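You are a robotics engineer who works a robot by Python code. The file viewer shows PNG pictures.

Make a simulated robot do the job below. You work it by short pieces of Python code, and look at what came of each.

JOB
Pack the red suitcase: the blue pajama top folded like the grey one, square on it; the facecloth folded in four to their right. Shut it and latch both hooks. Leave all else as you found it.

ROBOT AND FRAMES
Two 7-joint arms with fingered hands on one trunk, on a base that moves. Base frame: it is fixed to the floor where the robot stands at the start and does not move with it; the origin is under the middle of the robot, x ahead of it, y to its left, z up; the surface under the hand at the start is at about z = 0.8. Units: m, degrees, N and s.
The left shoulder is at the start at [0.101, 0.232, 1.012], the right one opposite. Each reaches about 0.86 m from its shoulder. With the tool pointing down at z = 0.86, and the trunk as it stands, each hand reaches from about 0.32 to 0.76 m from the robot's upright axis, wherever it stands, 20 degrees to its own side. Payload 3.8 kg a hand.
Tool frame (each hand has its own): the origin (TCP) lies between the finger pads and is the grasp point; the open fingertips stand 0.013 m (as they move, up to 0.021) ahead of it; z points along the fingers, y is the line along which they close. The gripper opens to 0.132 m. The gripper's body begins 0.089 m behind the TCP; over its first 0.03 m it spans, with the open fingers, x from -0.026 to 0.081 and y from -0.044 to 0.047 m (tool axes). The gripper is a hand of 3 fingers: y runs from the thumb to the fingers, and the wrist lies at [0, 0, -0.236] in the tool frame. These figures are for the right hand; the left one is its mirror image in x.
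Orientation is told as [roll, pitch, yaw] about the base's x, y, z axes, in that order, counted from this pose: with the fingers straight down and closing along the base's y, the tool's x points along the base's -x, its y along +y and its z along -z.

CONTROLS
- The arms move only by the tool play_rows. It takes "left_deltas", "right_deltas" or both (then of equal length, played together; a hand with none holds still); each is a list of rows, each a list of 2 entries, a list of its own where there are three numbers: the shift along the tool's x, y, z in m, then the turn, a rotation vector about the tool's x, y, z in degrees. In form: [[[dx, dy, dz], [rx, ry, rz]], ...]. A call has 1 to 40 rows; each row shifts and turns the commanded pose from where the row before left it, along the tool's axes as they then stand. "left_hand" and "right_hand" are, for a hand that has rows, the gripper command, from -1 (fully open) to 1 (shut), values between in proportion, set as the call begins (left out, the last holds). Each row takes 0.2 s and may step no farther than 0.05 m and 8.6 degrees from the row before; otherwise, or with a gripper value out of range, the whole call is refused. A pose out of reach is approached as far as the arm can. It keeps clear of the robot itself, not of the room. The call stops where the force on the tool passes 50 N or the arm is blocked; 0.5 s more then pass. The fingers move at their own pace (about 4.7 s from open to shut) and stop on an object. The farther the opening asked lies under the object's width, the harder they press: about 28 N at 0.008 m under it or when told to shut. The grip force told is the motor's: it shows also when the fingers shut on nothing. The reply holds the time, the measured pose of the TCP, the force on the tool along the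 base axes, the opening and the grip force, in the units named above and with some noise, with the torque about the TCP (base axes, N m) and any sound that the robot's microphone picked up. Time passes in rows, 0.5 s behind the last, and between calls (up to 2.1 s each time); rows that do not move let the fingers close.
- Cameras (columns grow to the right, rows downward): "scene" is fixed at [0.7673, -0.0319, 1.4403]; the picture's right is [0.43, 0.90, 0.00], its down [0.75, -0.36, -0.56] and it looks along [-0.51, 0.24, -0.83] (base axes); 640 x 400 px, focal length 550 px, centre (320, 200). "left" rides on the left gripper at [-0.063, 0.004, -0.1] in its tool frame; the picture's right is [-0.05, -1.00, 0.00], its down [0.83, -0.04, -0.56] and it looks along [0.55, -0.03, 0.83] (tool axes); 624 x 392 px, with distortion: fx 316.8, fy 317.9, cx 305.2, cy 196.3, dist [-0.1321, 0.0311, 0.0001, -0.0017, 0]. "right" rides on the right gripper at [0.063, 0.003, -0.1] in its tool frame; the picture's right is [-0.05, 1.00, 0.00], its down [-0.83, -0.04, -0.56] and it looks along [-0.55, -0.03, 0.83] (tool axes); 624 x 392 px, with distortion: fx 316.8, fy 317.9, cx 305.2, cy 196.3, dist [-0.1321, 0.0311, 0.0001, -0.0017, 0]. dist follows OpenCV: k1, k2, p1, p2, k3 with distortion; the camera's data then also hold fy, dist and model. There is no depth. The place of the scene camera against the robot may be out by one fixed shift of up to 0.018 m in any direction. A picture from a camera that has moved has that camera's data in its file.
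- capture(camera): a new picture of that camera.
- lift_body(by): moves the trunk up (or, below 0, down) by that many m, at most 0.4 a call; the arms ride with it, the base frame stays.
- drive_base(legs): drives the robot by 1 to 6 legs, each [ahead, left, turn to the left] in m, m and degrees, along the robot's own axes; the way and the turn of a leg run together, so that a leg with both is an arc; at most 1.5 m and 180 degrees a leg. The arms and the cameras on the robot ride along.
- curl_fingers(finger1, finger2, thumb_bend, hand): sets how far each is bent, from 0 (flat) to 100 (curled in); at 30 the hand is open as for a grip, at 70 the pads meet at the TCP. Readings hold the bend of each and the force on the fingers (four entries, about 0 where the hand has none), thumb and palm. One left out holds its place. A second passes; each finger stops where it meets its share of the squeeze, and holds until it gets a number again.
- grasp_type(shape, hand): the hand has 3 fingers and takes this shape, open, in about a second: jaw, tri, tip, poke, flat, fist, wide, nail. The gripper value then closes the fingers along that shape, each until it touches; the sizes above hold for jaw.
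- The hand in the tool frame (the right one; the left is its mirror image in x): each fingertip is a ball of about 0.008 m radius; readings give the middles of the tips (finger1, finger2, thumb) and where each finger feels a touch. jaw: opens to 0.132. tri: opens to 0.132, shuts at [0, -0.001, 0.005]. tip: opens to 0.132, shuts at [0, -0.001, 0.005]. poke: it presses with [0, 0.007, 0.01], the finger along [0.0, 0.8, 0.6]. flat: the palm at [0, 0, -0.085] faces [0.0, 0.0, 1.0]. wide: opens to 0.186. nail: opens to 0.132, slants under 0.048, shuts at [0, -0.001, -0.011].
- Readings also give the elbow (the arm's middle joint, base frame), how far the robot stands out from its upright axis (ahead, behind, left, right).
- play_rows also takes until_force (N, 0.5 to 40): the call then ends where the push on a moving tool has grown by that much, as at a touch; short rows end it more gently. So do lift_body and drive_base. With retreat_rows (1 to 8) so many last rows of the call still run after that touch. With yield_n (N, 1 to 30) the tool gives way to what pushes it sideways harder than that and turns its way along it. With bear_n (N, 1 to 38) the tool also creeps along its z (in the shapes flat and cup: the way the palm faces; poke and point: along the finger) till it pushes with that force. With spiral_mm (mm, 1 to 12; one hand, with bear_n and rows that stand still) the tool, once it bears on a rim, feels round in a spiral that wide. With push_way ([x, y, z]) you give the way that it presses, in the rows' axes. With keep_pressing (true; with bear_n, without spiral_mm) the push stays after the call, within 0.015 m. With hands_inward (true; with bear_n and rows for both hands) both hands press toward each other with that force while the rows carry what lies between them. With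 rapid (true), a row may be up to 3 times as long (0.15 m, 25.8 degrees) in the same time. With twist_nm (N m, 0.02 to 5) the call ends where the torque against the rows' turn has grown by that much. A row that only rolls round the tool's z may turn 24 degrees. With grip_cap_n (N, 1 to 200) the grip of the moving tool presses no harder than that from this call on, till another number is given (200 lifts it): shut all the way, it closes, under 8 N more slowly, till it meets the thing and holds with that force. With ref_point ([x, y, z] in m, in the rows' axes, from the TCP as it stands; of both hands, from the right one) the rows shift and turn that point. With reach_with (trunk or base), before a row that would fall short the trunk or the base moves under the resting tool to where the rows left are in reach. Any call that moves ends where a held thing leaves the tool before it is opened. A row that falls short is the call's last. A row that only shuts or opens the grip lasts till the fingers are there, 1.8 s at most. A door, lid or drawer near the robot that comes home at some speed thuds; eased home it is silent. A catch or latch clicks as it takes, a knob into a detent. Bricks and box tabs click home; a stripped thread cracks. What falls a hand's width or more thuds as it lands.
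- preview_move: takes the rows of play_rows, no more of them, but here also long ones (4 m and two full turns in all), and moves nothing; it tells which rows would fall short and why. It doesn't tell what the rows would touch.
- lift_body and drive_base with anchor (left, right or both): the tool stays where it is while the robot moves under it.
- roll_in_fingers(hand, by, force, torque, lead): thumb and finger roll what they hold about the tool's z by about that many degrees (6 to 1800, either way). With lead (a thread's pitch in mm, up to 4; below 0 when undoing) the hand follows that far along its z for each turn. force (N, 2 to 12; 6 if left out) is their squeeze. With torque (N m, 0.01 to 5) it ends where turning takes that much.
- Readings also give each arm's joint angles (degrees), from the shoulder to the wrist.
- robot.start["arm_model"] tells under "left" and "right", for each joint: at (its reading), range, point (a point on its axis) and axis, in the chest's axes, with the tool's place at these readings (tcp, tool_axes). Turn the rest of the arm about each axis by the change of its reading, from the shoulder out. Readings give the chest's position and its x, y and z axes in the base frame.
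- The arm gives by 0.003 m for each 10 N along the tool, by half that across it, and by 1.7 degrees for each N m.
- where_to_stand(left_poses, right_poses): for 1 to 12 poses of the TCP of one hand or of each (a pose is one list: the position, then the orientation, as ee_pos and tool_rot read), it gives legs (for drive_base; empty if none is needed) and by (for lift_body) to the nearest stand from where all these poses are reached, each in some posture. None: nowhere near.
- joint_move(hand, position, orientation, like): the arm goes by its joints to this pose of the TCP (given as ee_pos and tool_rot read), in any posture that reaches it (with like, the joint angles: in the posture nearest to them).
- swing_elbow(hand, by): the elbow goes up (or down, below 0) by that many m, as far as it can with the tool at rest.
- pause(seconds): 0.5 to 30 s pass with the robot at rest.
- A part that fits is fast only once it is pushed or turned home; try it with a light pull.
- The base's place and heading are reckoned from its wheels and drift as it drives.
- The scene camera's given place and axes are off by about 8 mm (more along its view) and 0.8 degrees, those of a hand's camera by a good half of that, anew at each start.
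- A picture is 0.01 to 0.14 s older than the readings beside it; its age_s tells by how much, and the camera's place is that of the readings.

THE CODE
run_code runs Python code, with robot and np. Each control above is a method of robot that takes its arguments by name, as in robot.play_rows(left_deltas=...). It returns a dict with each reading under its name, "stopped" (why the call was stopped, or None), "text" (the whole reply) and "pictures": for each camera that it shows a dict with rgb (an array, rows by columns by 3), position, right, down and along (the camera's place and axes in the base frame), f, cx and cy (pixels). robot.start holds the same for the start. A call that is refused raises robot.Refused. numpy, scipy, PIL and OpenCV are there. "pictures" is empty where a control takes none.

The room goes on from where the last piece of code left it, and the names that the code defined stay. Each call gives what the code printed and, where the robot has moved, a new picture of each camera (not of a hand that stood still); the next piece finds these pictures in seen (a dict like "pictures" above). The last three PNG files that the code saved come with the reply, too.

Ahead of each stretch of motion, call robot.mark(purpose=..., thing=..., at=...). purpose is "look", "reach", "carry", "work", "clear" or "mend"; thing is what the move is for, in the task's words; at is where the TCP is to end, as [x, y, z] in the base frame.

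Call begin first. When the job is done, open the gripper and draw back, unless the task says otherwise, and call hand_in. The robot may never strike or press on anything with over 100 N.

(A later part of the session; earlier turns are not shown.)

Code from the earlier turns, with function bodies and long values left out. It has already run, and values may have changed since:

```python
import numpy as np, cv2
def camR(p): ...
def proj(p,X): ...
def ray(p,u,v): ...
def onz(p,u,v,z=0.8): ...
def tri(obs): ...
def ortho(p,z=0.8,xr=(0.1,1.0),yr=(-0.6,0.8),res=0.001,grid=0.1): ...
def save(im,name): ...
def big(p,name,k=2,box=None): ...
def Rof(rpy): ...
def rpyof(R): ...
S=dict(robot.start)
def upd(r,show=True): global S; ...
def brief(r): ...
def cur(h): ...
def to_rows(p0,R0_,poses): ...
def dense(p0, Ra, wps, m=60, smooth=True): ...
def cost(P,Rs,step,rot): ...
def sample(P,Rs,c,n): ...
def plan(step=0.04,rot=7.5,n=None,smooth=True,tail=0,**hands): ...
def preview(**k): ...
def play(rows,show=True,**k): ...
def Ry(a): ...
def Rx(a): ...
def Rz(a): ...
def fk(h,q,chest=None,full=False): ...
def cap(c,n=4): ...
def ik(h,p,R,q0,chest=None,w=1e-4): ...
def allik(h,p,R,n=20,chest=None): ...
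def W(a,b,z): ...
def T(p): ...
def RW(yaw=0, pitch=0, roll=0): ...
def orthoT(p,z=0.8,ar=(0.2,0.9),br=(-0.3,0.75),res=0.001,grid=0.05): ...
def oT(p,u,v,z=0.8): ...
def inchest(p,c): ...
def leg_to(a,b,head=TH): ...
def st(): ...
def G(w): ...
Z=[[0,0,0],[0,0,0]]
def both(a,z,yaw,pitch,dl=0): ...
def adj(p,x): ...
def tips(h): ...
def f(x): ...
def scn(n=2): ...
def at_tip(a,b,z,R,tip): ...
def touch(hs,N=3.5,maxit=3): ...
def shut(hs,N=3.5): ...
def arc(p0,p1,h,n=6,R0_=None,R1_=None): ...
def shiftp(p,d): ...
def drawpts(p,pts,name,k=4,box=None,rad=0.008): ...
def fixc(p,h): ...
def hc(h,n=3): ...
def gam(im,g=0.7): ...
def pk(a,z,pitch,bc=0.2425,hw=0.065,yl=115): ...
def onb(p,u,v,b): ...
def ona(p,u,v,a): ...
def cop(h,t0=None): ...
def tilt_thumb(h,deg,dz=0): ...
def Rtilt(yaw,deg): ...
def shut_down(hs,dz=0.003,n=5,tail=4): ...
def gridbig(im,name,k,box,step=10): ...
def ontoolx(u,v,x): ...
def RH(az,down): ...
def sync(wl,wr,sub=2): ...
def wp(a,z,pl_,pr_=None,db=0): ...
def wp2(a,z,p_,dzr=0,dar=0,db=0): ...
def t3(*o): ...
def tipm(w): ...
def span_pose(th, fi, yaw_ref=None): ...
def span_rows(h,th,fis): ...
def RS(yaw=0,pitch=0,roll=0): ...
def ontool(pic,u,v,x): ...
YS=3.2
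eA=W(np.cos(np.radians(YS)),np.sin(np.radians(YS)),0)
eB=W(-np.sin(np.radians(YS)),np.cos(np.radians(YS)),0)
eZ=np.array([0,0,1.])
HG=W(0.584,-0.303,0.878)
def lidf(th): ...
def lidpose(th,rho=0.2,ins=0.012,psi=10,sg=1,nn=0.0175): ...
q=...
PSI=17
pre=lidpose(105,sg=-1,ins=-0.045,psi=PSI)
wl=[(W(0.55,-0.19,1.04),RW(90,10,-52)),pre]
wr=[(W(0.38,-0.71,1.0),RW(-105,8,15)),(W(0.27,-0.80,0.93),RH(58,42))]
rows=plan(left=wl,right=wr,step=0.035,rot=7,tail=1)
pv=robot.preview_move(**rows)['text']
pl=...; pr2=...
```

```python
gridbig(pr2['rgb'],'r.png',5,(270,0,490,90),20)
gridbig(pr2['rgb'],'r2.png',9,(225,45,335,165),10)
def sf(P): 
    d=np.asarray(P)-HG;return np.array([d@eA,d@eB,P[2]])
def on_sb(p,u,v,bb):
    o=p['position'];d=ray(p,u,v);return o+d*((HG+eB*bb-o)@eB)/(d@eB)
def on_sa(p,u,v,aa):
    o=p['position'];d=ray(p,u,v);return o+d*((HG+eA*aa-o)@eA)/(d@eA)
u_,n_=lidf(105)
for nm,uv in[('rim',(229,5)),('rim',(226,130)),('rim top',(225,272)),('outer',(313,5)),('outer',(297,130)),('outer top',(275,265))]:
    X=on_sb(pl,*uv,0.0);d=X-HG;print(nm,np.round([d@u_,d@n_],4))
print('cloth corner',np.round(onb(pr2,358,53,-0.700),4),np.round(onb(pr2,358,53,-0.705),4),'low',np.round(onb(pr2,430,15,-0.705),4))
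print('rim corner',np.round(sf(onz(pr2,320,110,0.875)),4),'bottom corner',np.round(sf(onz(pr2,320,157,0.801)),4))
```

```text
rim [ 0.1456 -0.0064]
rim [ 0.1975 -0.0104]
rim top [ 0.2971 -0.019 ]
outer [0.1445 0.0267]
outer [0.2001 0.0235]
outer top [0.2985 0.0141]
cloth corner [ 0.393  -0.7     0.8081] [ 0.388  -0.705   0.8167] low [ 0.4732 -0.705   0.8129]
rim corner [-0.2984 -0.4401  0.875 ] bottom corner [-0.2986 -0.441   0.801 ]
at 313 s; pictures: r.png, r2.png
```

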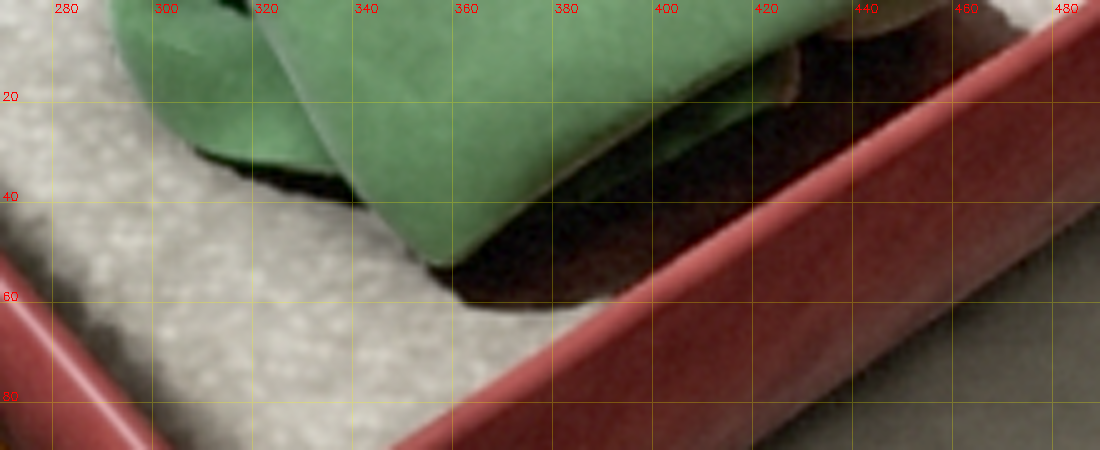

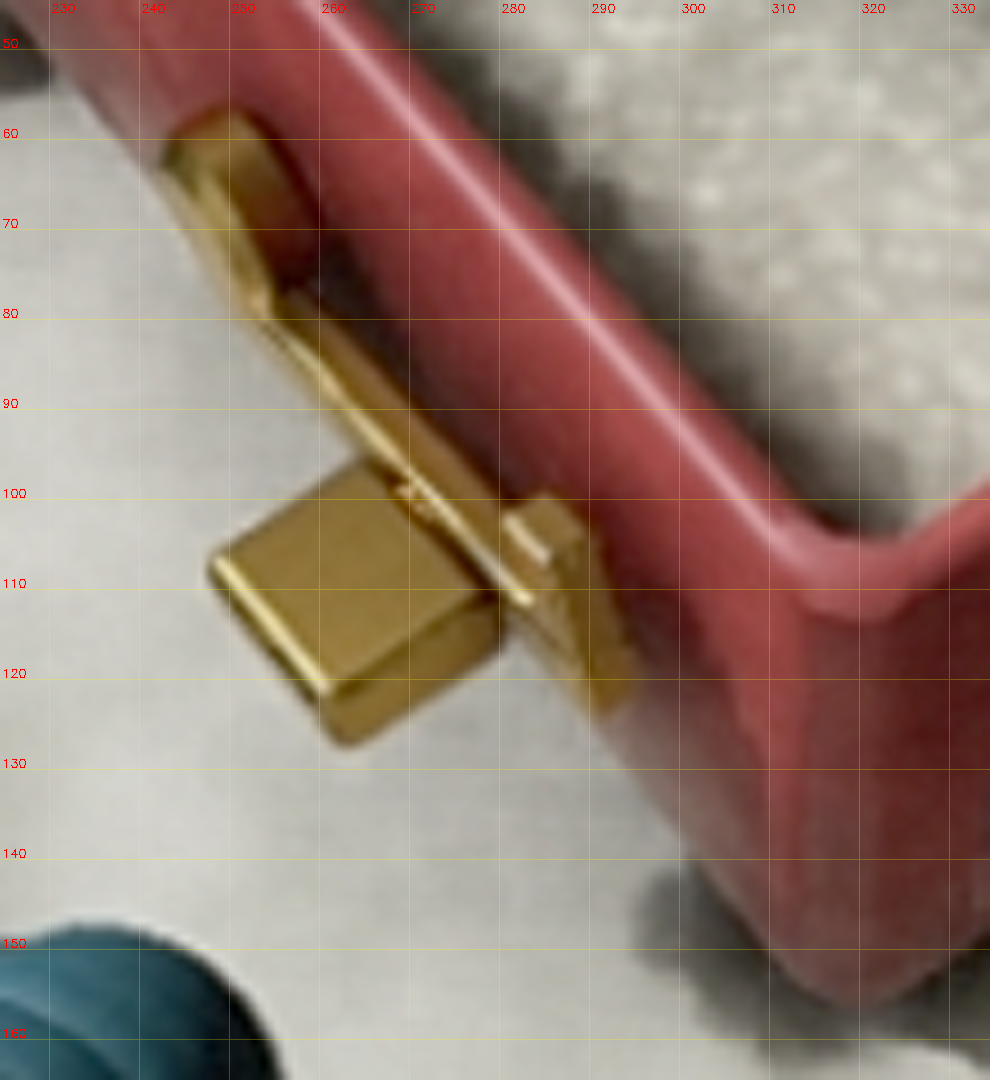

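```python
pr2=hc('right',8)
print('cam',np.round(T(pr2['position']),3))
for nm,uv,z in[('low far corner',(427,20),0.810),('low edge',(380,42),0.809),('low near',(308,30),0.811),('low near2',(340,36),0.811),('near bulge',(292,5),0.82),('top corner',(358,53),0.82),('top corner',(358,53),0.83),('top edge',(420,12),0.83),('far bit',(445,7),0.82),('shadow',(362,61),0.807),('shadow far',(472,8),0.807)]:
    print(nm,np.round(oT(pr2,*uv,z),4))
im=pr2['rgb'][0:80,280:490].astype(float)
im=np.clip((im/140)**0.55,0,1)*255
save(cv2.resize(im.astype(np.uint8),None,fx=6,fy=6,interpolation=cv2.INTER_CUBIC),'r.png')
```

```text
cam [ 0.256 -0.837  1.042]
low far corner [ 0.4693 -0.7064  0.81  ]
low edge [ 0.4164 -0.7019  0.809 ]
low near [ 0.3698 -0.6553  0.811 ]
low near2 [ 0.3894 -0.6775  0.811 ]
near bulge [ 0.37   -0.6296  0.82  ]
top corner [ 0.3861 -0.7069  0.82  ]
top corner [ 0.3802 -0.7128  0.83  ]
top edge [ 0.4518 -0.7076  0.83  ]
far bit [ 0.4852 -0.7093  0.82  ]
shadow [ 0.3914 -0.7082  0.807 ]
shadow far [ 0.5214 -0.717   0.807 ]
at 313 s; pictures: r.png
```

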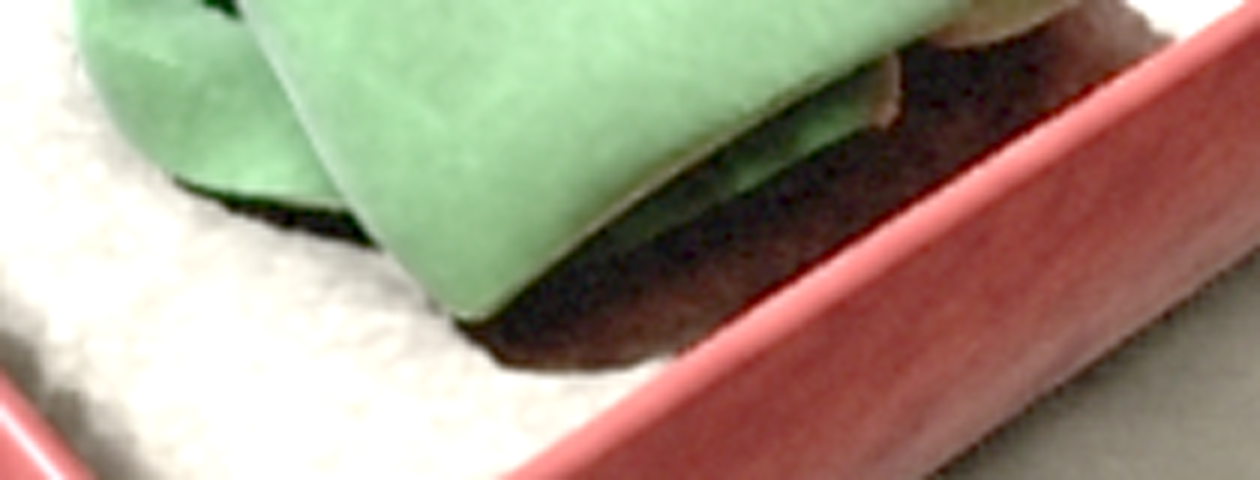

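```python
wr=[(W(0.38,-0.71,0.97),RW(-105,8,15)),(W(0.455,-0.63,0.92),RS(-90,0,-10)),(W(0.47,-0.605,0.88),RS(-90,0,-24))]
rows=plan(right=wr,step=0.035,rot=7.5,tail=1)
pv=robot.preview_move(**rows)['text'];print(len(rows['right_deltas']),pv)
if pv.startswith('every'):
    robot.mark(purpose='mend',thing='facecloth',at=[float(x) for x in W(0.47,-0.605,0.88)])
    r=play(rows,show=False,right_hand=G(0.10));print(r['stopped']);st()
    pr3=hc('right',6);big(gam(pr3['rgb'],0.6),'r.png',2)
```

```text
12 every row is in reach
right fingertips at the last pose, as now bent (base frame): [[0.314, -0.707, 0.869], [0.309, -0.728, 0.88], [0.266, -0.706, 0.876]]
None
base [-0.0543 -0.4266] -0.20000000000000107 chest [-0.0474 -0.4261  1.1626]
left [ 0.65   -0.2542  1.0669] [  89.5   74.4 -160.2] F [ 0.6 -0.7  1.1] w 0.0749
right [ 0.4705 -0.6057  0.8798] [ -0.2 -24.  -86.8] F [0.1 0.  0.2] w 0.0968
at 316 s; pictures: scene, right, r.png
```

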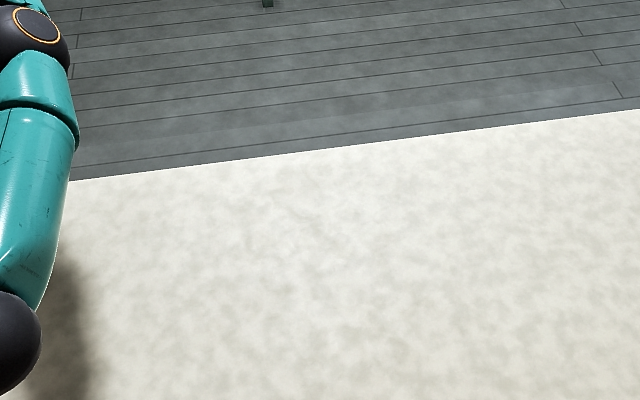

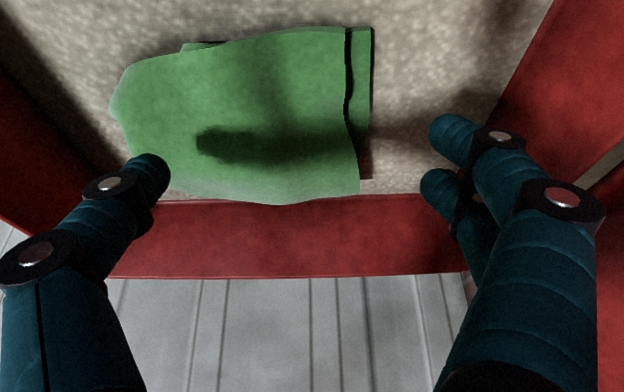

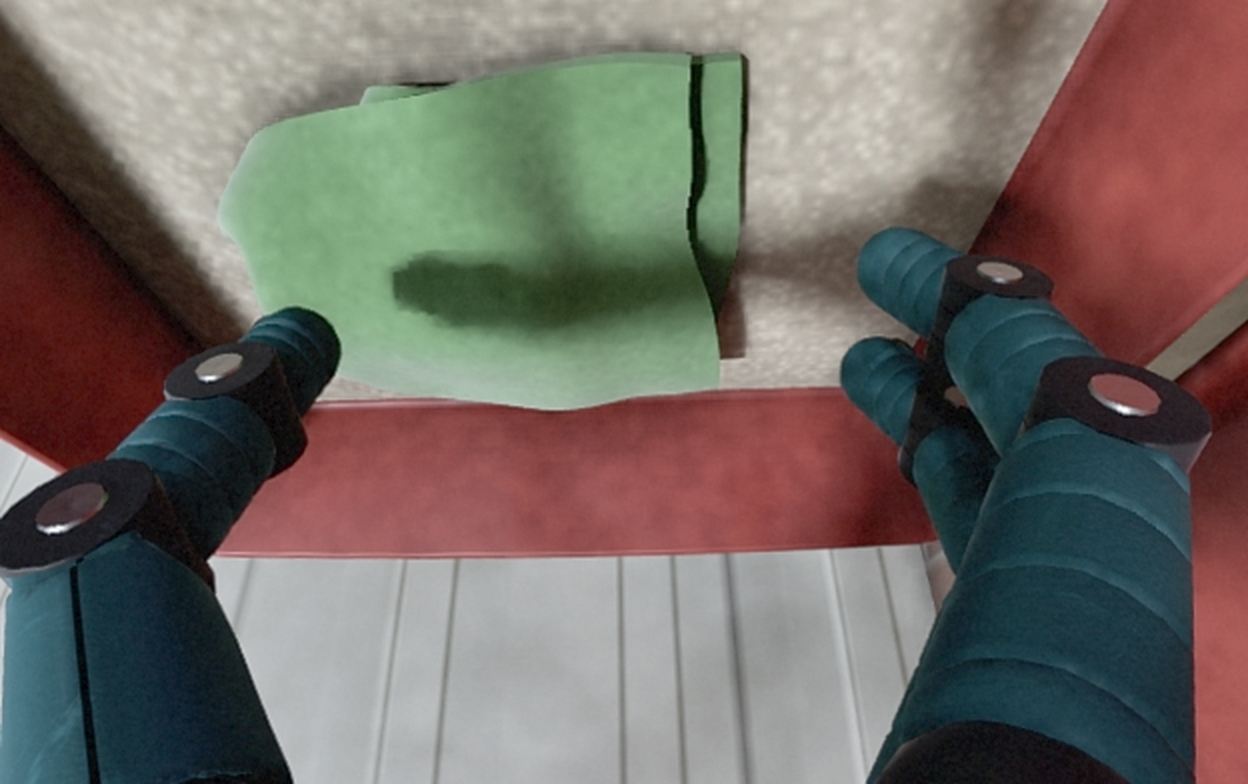

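```python
im=pr3['rgb'][10:130,95:390].astype(float)
im=np.clip((im/170)**0.7,0,1)*255
save(cv2.resize(im.astype(np.uint8)[::-1,::-1].copy(),None,fx=4.5,fy=4.5,interpolation=cv2.INTER_CUBIC),'r.png')
save(cv2.resize(im.astype(np.uint8)[15:65,25:165][::-1,::-1].copy(),None,fx=9,fy=9,interpolation=cv2.INTER_CUBIC),'r2.png')
for nm,uv,z in[('bit',(184,44),0.81),('bit2',(222,42),0.81),('top near',(128,66),0.82),('top near',(128,66),0.83),('ear',(109,108),0.82),('top corner',(345,28),0.816),('2nd corner',(371,28),0.811),('top edge',(280,32),0.815)]:
    print(nm,np.round(oT(pr3,*uv,z),4))
```

```text
bit [ 0.417  -0.5947  0.81  ]
bit2 [ 0.4356 -0.5945  0.81  ]
top near [ 0.3902 -0.5986  0.82  ]
top near [ 0.3965 -0.5918  0.83  ]
ear [ 0.3676 -0.6242  0.82  ]
top corner [ 0.4929 -0.5847  0.816 ]
2nd corner [ 0.5058 -0.5872  0.811 ]
top edge [ 0.464  -0.5873  0.815 ]
at 316 s; pictures: r.png, r2.png
```

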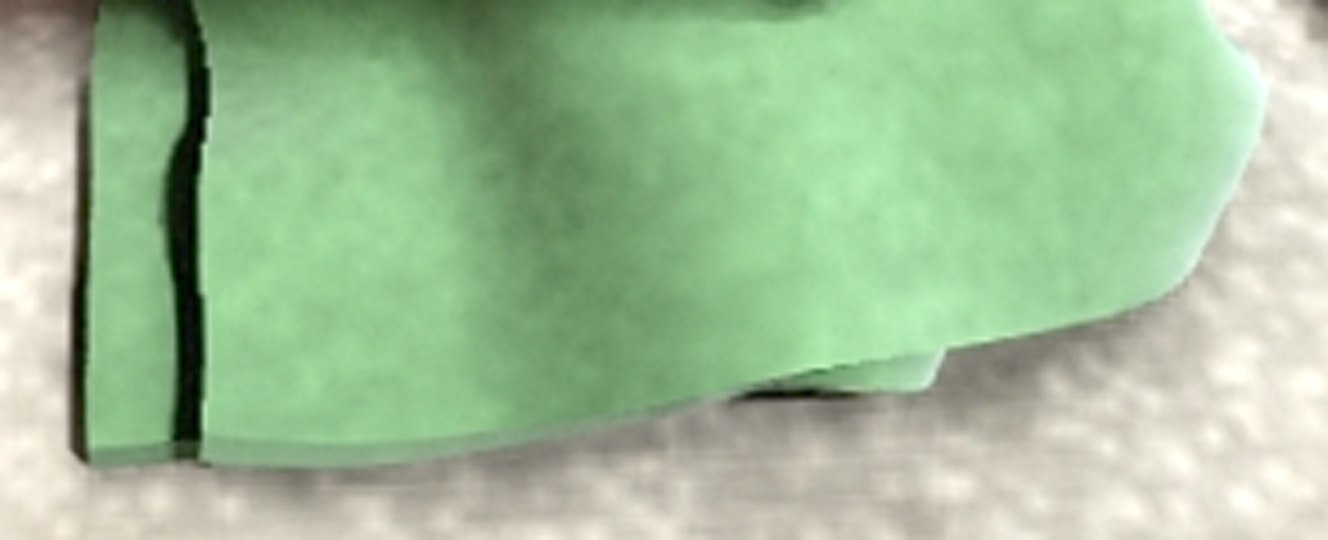

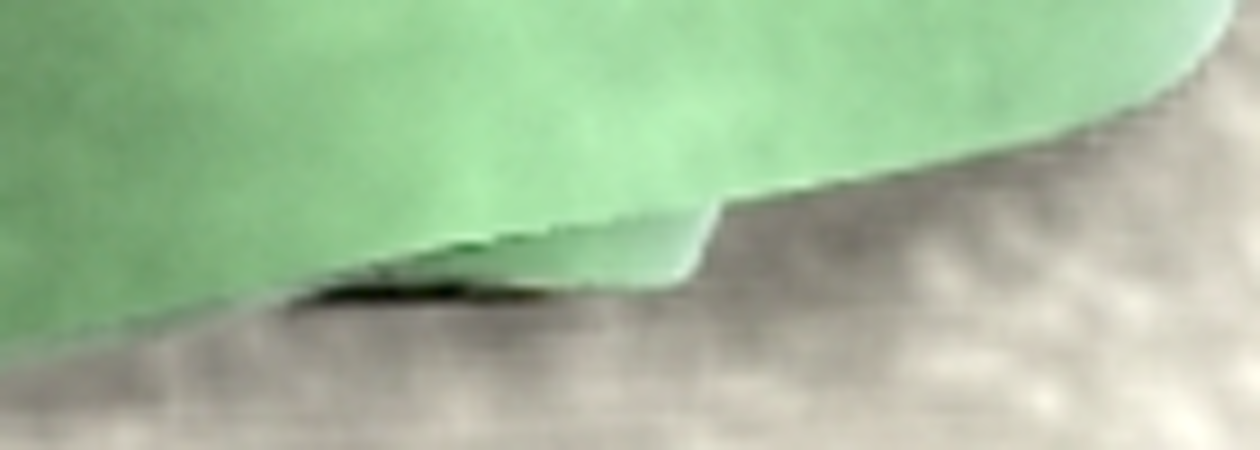

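```python
(pA,RA),wA=span_pose((0.462,-0.640,0.8235),(0.5055,-0.636,0.8195))
print(T(pA),wA,rpyof(RA))
rows=plan(right=[(pA+np.array([0,0,0.028]),RA),(pA+np.array([0,0,0.003]),RA)],step=0.012,rot=4,n=10,tail=3)
robot.mark(purpose='mend',thing='facecloth',at=[float(x) for x in pA])
r=play(rows,show=False,right_hand=G(wA));print(r['stopped'],S['right_width'])
touch(['right'],4.5);st();print([np.round(T(t),4) for t in tips('right')],cop('right'))
pr3=hc('right',3);big(gam(pr3['rgb'],0.6),'r.png',2)
```

```text
[ 0.4847 -0.6379  0.826 ] 0.027078854676875895 [  -4.0267    0.     -100.4462]
None 0.0266
base [-0.0542 -0.4265] -0.20000000000000107 chest [-0.0474 -0.4258  1.1626]
left [ 0.65   -0.2538  1.0668] [  89.5   74.3 -160.1] F [ 0.5 -0.8  1.1] w 0.0749
right [ 0.4853 -0.6376  0.8286] [ -4.   -0.4 -84.8] F [ 0.7 -0.2  3.3] w 0.0275
[array([ 0.5047, -0.624 ,  0.8221]), array([ 0.5071, -0.6475,  0.8224]), array([ 0.4617, -0.6393,  0.8259])] [-0.0174 -0.0215 -0.0012]
at 320 s; pictures: scene, right, r.png
```

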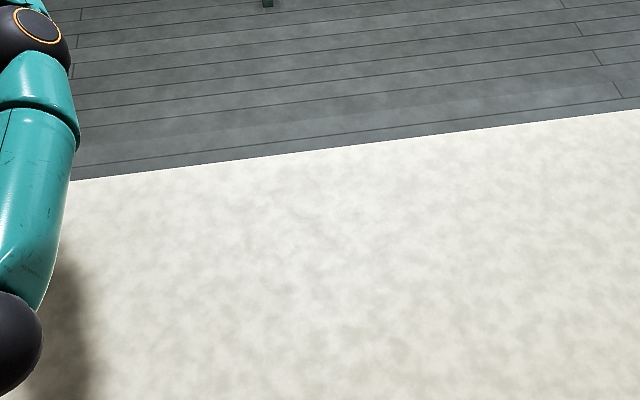

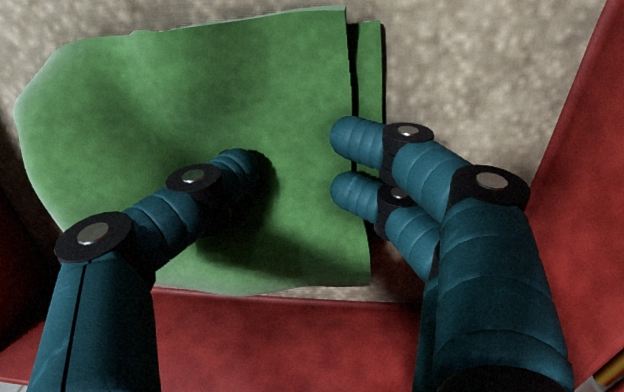

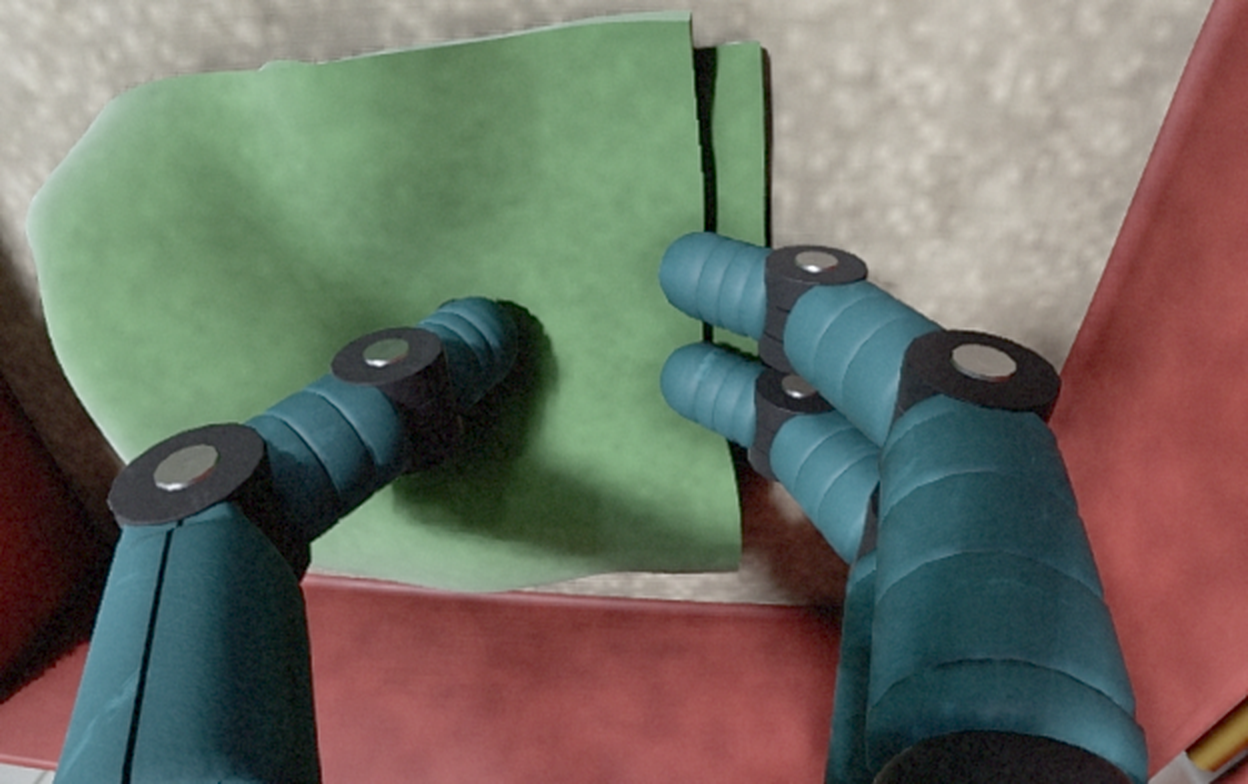

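```python
th0=T(tips('right')[2]);th0[0]+=0.003
(pA,RA),wA=span_pose(th0+np.array([0,0,-0.0005]),(0.5065,-0.636,0.8155))
r=play(plan(right=[(pA,RA)],n=2,tail=1),show=False)
touch(['right'],4.5);st();c=cop('right');print([np.round(T(t),4) for t in tips('right')],c)
if -0.012<c[1]<0.016:
    r=upd(robot.play_rows(right_deltas=[Z]*2,bear_n=4,right_hand=1,grip_cap_n=14),False);print(r['stopped']);st();print([np.round(T(t),4) for t in tips('right')],cop('right'),S['right_gripper_force'])
pr3=hc('right',3);big(gam(pr3['rgb'],0.6),'r.png',2)
```

```text
base [-0.0543 -0.4265] -0.20000000000000107 chest [-0.0478 -0.4258  1.1626]
left [ 0.6496 -0.2539  1.0666] [  89.5   74.3 -160.2] F [ 0.8 -1.   0.9] w 0.0749
right [ 0.4874 -0.6373  0.8267] [-11.7   0.3 -85.5] F [ 0.6 -1.3  7.6] w 0.0265
[array([ 0.5049, -0.6238,  0.8179]), array([ 0.5068, -0.6477,  0.8178]), array([ 0.4642, -0.6389,  0.827 ])] [-0.0053  0.0128 -0.0009]
None
base [-0.0542 -0.4265] -0.20000000000000107 chest [-0.0474 -0.4256  1.1626]
left [ 0.6497 -0.2539  1.0664] [  89.6   74.3 -160.1] F [ 0.5 -0.6  1. ] w 0.0749
right [ 0.4872 -0.6371  0.8279] [-11.9   0.4 -85.4] F [0.3 0.5 4.1] w 0.0
[array([ 0.4919, -0.6245,  0.821 ]), array([ 0.4942, -0.6485,  0.8192]), array([ 0.4764, -0.6384,  0.8253])] [ 0.0059 -0.0056  0.0015] 13.7
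at 323 s; pictures: scene, right, r.png
```

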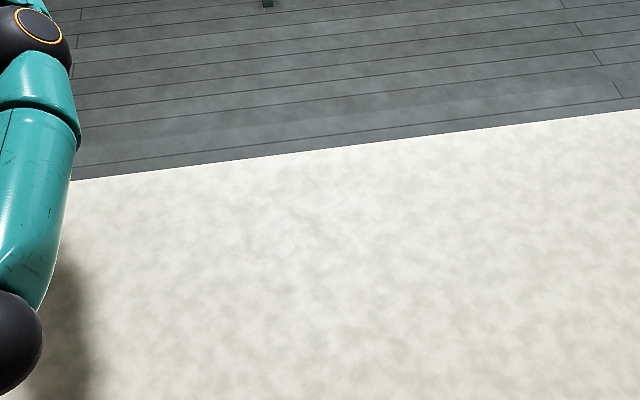

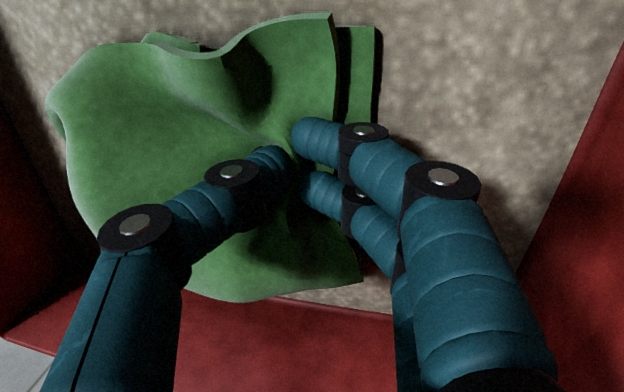

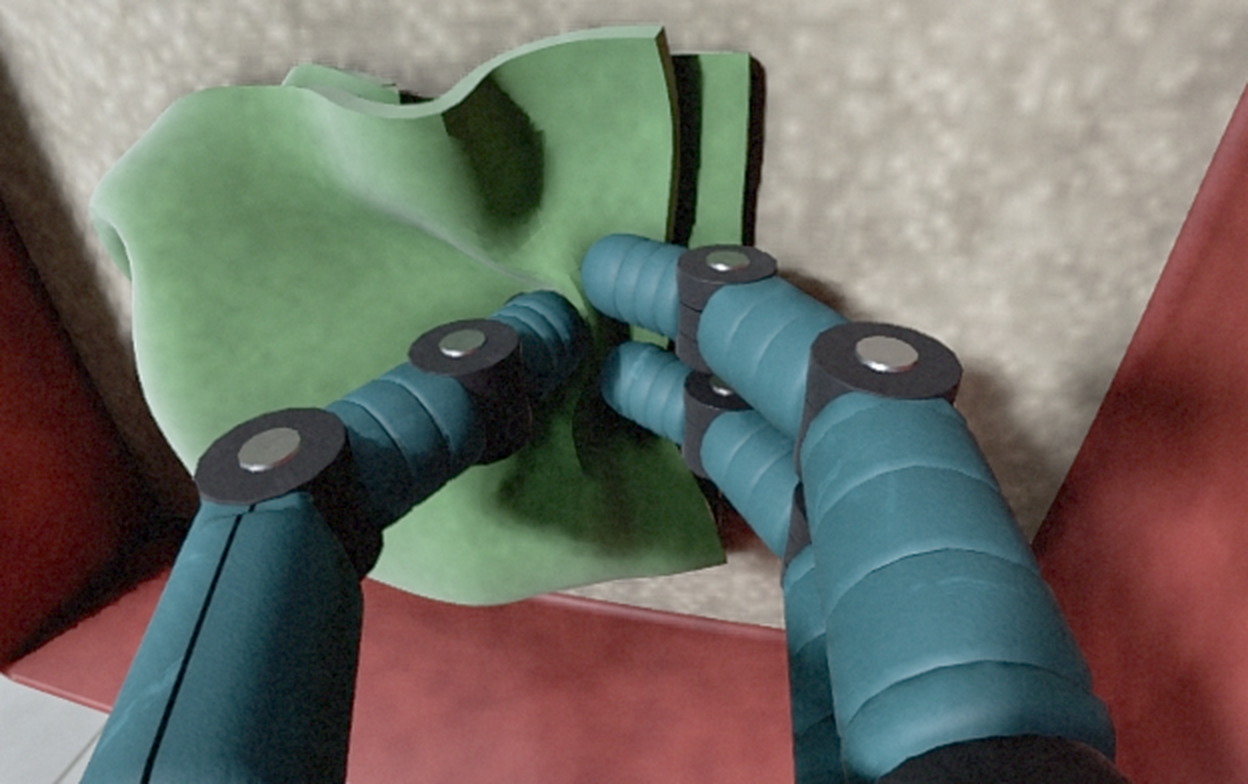

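```python
p,R=cur('right')
robot.mark(purpose='mend',thing='facecloth',at=[float(x) for x in W(0.462,-0.638,0.88)])
r=play(plan(right=[(W(0.481,-0.637,0.85),RS(-88,-8,0)),(W(0.462,-0.638,0.88),RS(-88,0,0))],step=0.012,tail=1),show=False);print(r['stopped']);st();print(S['right_gripper_force'],S['right_fingertips'])
pr3=hc('right',3);big(gam(pr3['rgb'],0.6),'r.png',2)
```

```text
None
base [-0.0542 -0.4265] -0.20000000000000107 chest [-0.0471 -0.4257  1.1626]
left [ 0.6501 -0.254   1.0663] [  89.5   74.3 -160.1] F [ 0.4 -0.8  1.3] w 0.0749
right [ 0.462  -0.6379  0.8789] [ -0.2  -0.2 -84.9] F [-0.   0.1  0.1] w 0.0
14.2 [[0.0122, 0.007, 0.0057], [-0.0119, 0.0089, 0.0068], [-0.0006, -0.0094, 0.0048]]
at 324 s; pictures: scene, right, r.png
```

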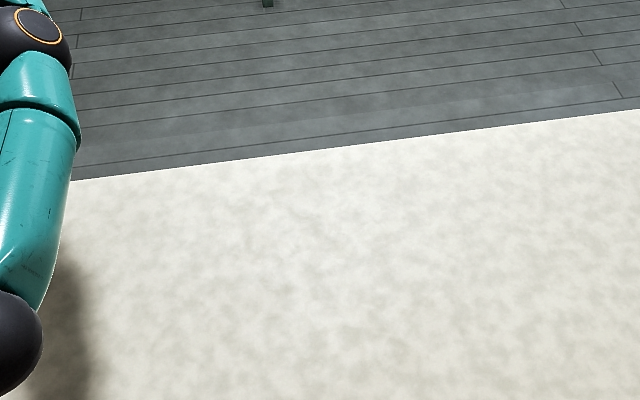

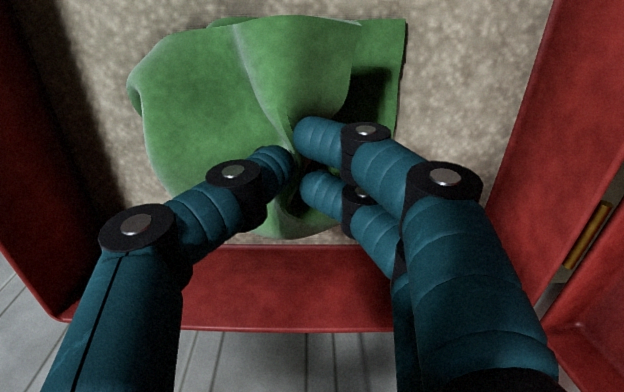

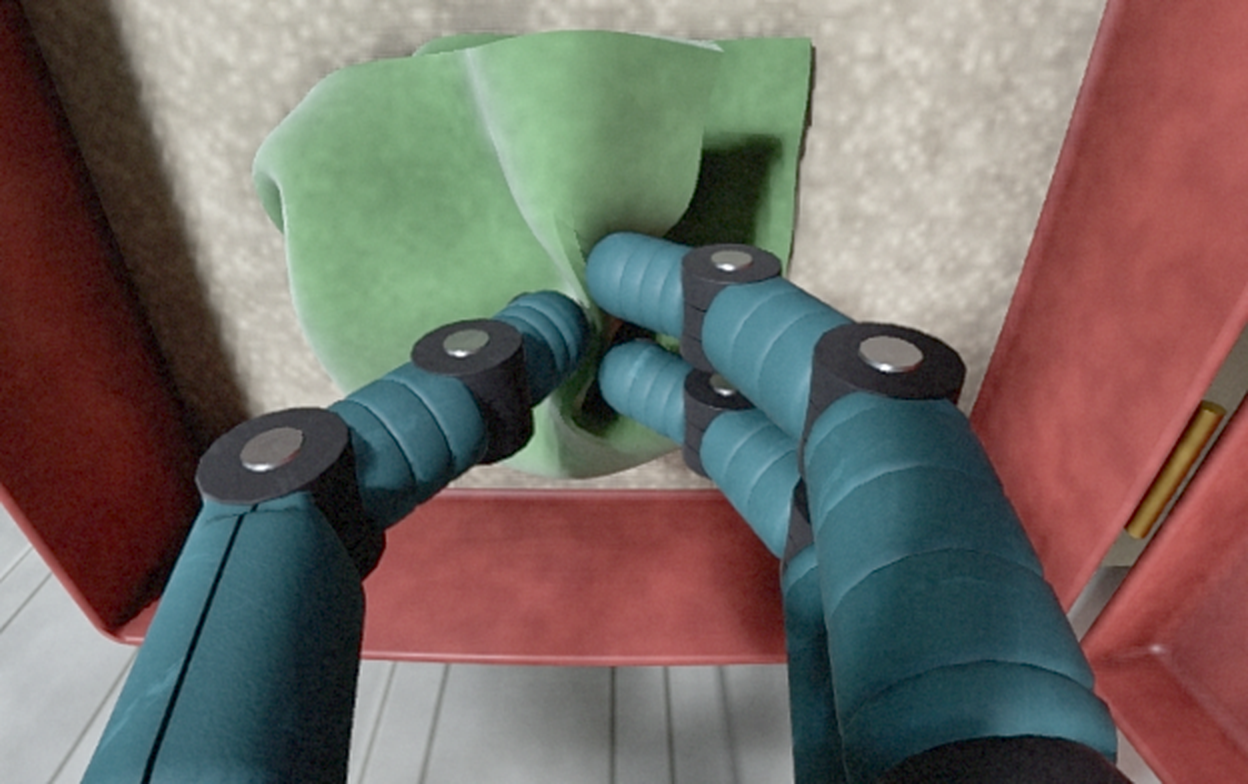

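```python
robot.mark(purpose='mend',thing='facecloth',at=[float(x) for x in W(0.485,-0.637,0.829)])
r=play(plan(right=[(W(0.479,-0.637,0.85),RS(-88.5,-8,0)),(W(0.485,-0.6372,0.8295),RS(-88.5,-11,0))],step=0.015,tail=1),show=False);print(r['stopped']);st()
p,R=cur('right')
r=play(plan(right=[(p+W(0.004,0,-0.0015),RS(-88.5,-6,0))],n=5,tail=2),show=False,right_hand=G(0.05));print(r['stopped']);st()
p,R=cur('right')
r=play(plan(right=[(p+W(0,0,0.035),R),(W(0.45,-0.64,0.90),RS(-40,0,0))],step=0.03,rot=8.3),show=False);print(r['stopped']);st()
pr3=hc('right',4);big(gam(pr3['rgb'],0.6),'r.png',2)
```

```text
None
base [-0.0543 -0.4265] -0.20000000000000107 chest [-0.0475 -0.4257  1.1626]
left [ 0.6497 -0.2539  1.0662] [  89.5   74.3 -160.1] F [ 0.5 -0.9  0.9] w 0.0749
right [ 0.4847 -0.637   0.8301] [-11.    0.5 -85.3] F [-0.4  0.4  3.1] w 0.0
None
base [-0.0542 -0.4265] -0.20000000000000107 chest [-0.047  -0.4258  1.1623]
left [ 0.6499 -0.2539  1.0664] [  89.5   74.3 -160.1] F [ 0.6 -1.1  1. ] w 0.0749
right [ 0.4881 -0.6373  0.8282] [ -6.    0.3 -85.1] F [-0.4 -0.2  0.3] w 0.0518
None
base [-0.0543 -0.4265] -0.20000000000000107 chest [-0.0478 -0.4259  1.163 ]
left [ 0.6496 -0.2541  1.0664] [  89.5   74.4 -160.1] F [ 0.6 -0.6  0.9] w 0.0749
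right [ 0.4502 -0.6402  0.8999] [ -0.2  -0.2 -36.9] F [ 0.1  0.2 -0.1] w 0.0502
at 330 s; pictures: scene, right, r.png
```

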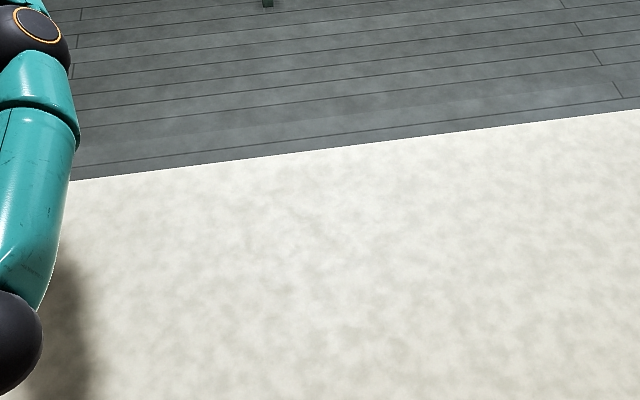

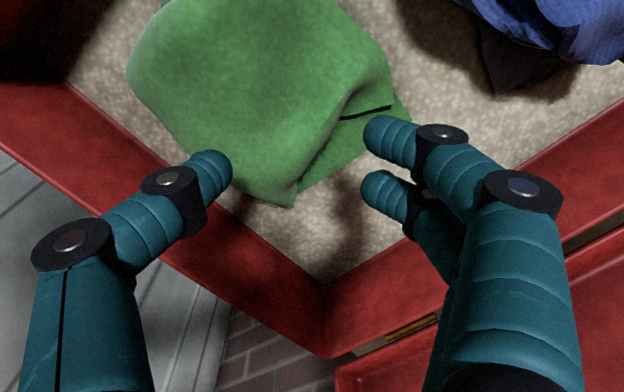

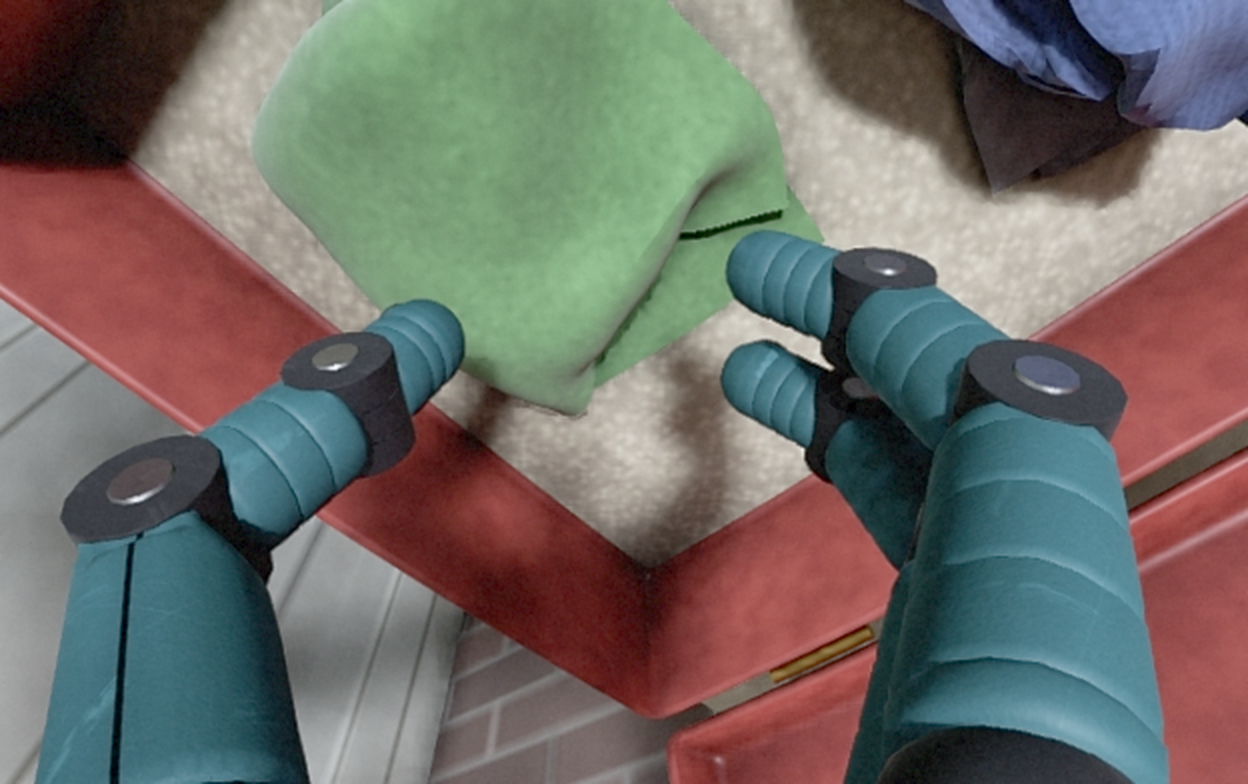

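```python
wr=[(W(0.425,-0.645,0.895),RS(25,5,0)),(W(0.40,-0.648,0.872),RS(90,12,0))]
rows=plan(right=wr,step=0.03,rot=8.3,tail=1)
pv=robot.preview_move(**rows)['text'];print(len(rows['right_deltas']),pv)
if pv.startswith('every'):
    robot.mark(purpose='mend',thing='facecloth',at=[float(x) for x in W(0.40,-0.648,0.83)])
    r=play(rows,show=False);print(r['stopped']);st()
    pr4=hc('right',5);big(gam(pr4['rgb'],0.6),'r.png',2);save(orthoT(pr4,0.82,(0.28,0.63),(-0.80,-0.52),0.0004),'o.png')
```

```text
17 every row is in reach
right fingertips at the last pose, as now bent (base frame): [[0.177, -0.736, 0.86], [0.182, -0.713, 0.86], [0.243, -0.739, 0.875]]
None
base [-0.0542 -0.4265] -0.20000000000000107 chest [-0.047  -0.4259  1.1621]
left [ 0.6498 -0.2538  1.0665] [  89.5   74.4 -160.1] F [ 0.5 -1.   1. ] w 0.0749
right [ 0.4002 -0.6477  0.8711] [-12.   -0.1  93.4] F [0.2 0.1 0.2] w 0.0502
at 333 s; pictures: scene, right, r.png, o.png
```

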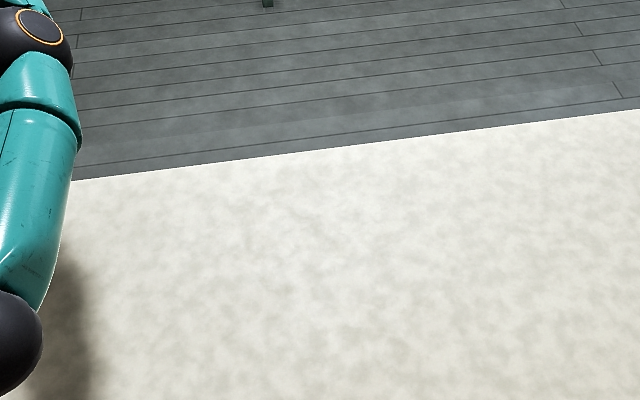

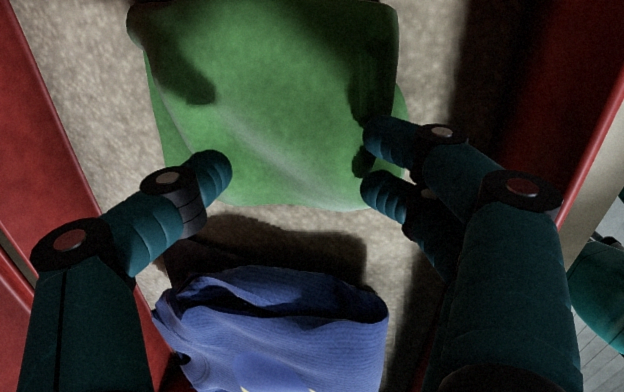

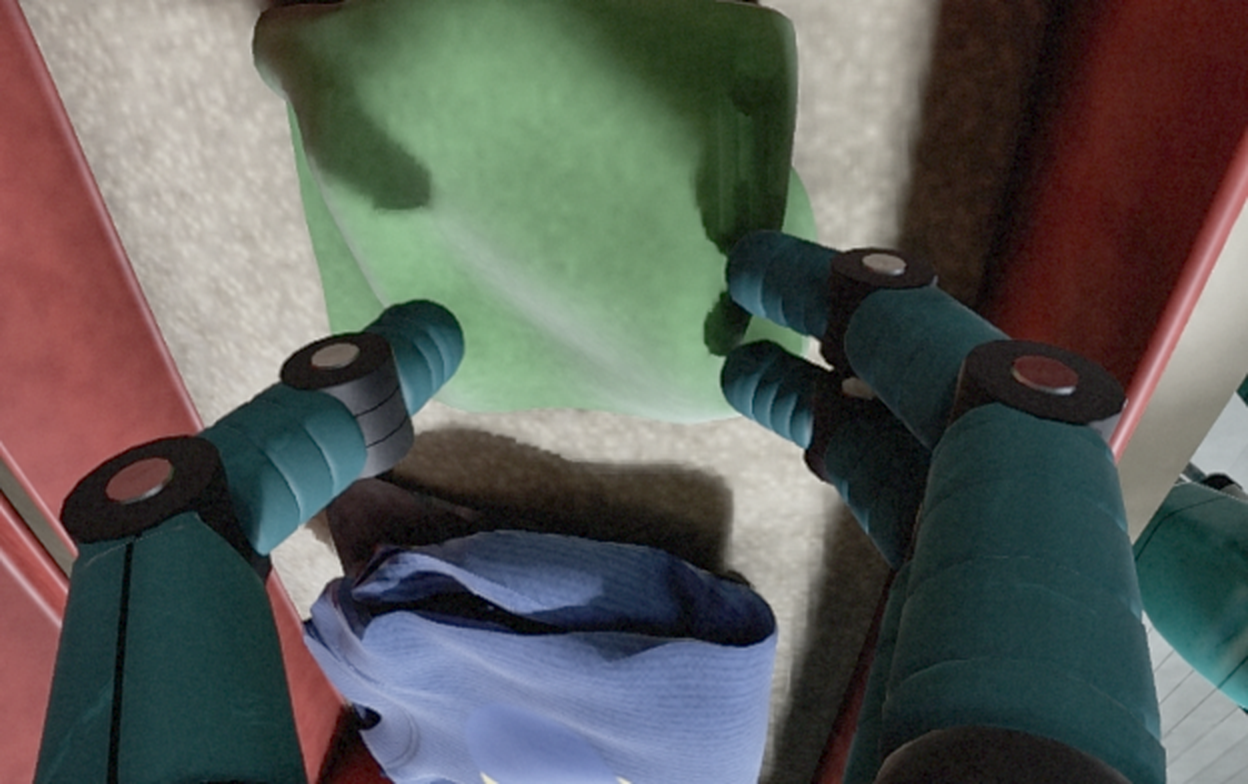

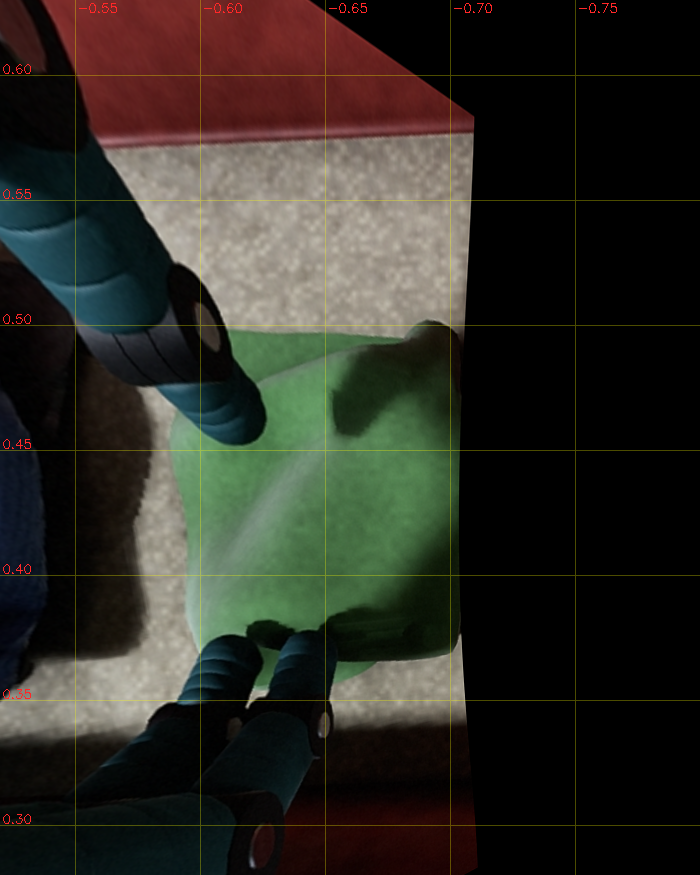

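```python
(pA,RA),wA=span_pose((0.411,-0.646,0.8265),(0.345,-0.6497,0.8235))
(pB,RB),wB=span_pose((0.426,-0.646,0.8250),(0.361,-0.6497,0.8140))
print(wA,wB)
rows=plan(right=[(pA+np.array([0,0,0.02]),RA),(pA,RA)],step=0.015,tail=1)
r=play(rows,show=False);print(r['stopped']);st()
touch(['right'],3);print(np.round(T(tips('right')[2]),4))
zt=T(tips('right')[2])[2]
(pB,RB),wB=span_pose((0.426,-0.646,zt),(0.361,-0.6497,0.8135))
r=play(plan(right=[(pB,RB)],n=3,tail=1),show=False)
touch(['right'],4.5);st();c=cop('right');print([np.round(T(t),4) for t in tips('right')],c)
pr4=hc('right',3);big(gam(pr4['rgb'],0.5),'r.png',2)
```

```text
0.048989853315913094 0.04884867252243107
None
base [-0.0543 -0.4265] -0.20000000000000107 chest [-0.0473 -0.4258  1.1622]
left [ 0.6496 -0.2538  1.0661] [  89.5   74.3 -160.1] F [ 0.6 -0.9  1. ] w 0.0749
right [ 0.3782 -0.6474  0.8323] [-2.1  0.  92.9] F [ 0.2 -0.9  5.8] w 0.0508
[ 0.4122 -0.6461  0.8293]
base [-0.0542 -0.4265] -0.20000000000000107 chest [-0.0475 -0.4256  1.1621]
left [ 0.6494 -0.2537  1.0664] [  89.6   74.3 -160.1] F [ 0.3 -0.7  0.8] w 0.0749
right [ 0.3902 -0.6478  0.8253] [-12.6   0.   93.1] F [-2.9 -0.1  6. ] w 0.0515
[array([ 0.3598, -0.6609,  0.8137]), array([ 0.3583, -0.637 ,  0.8132]), array([ 0.4242, -0.6463,  0.8286])] [ 0.0023 -0.029  -0.0068]
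at 336 s; pictures: scene, right, r.png
```

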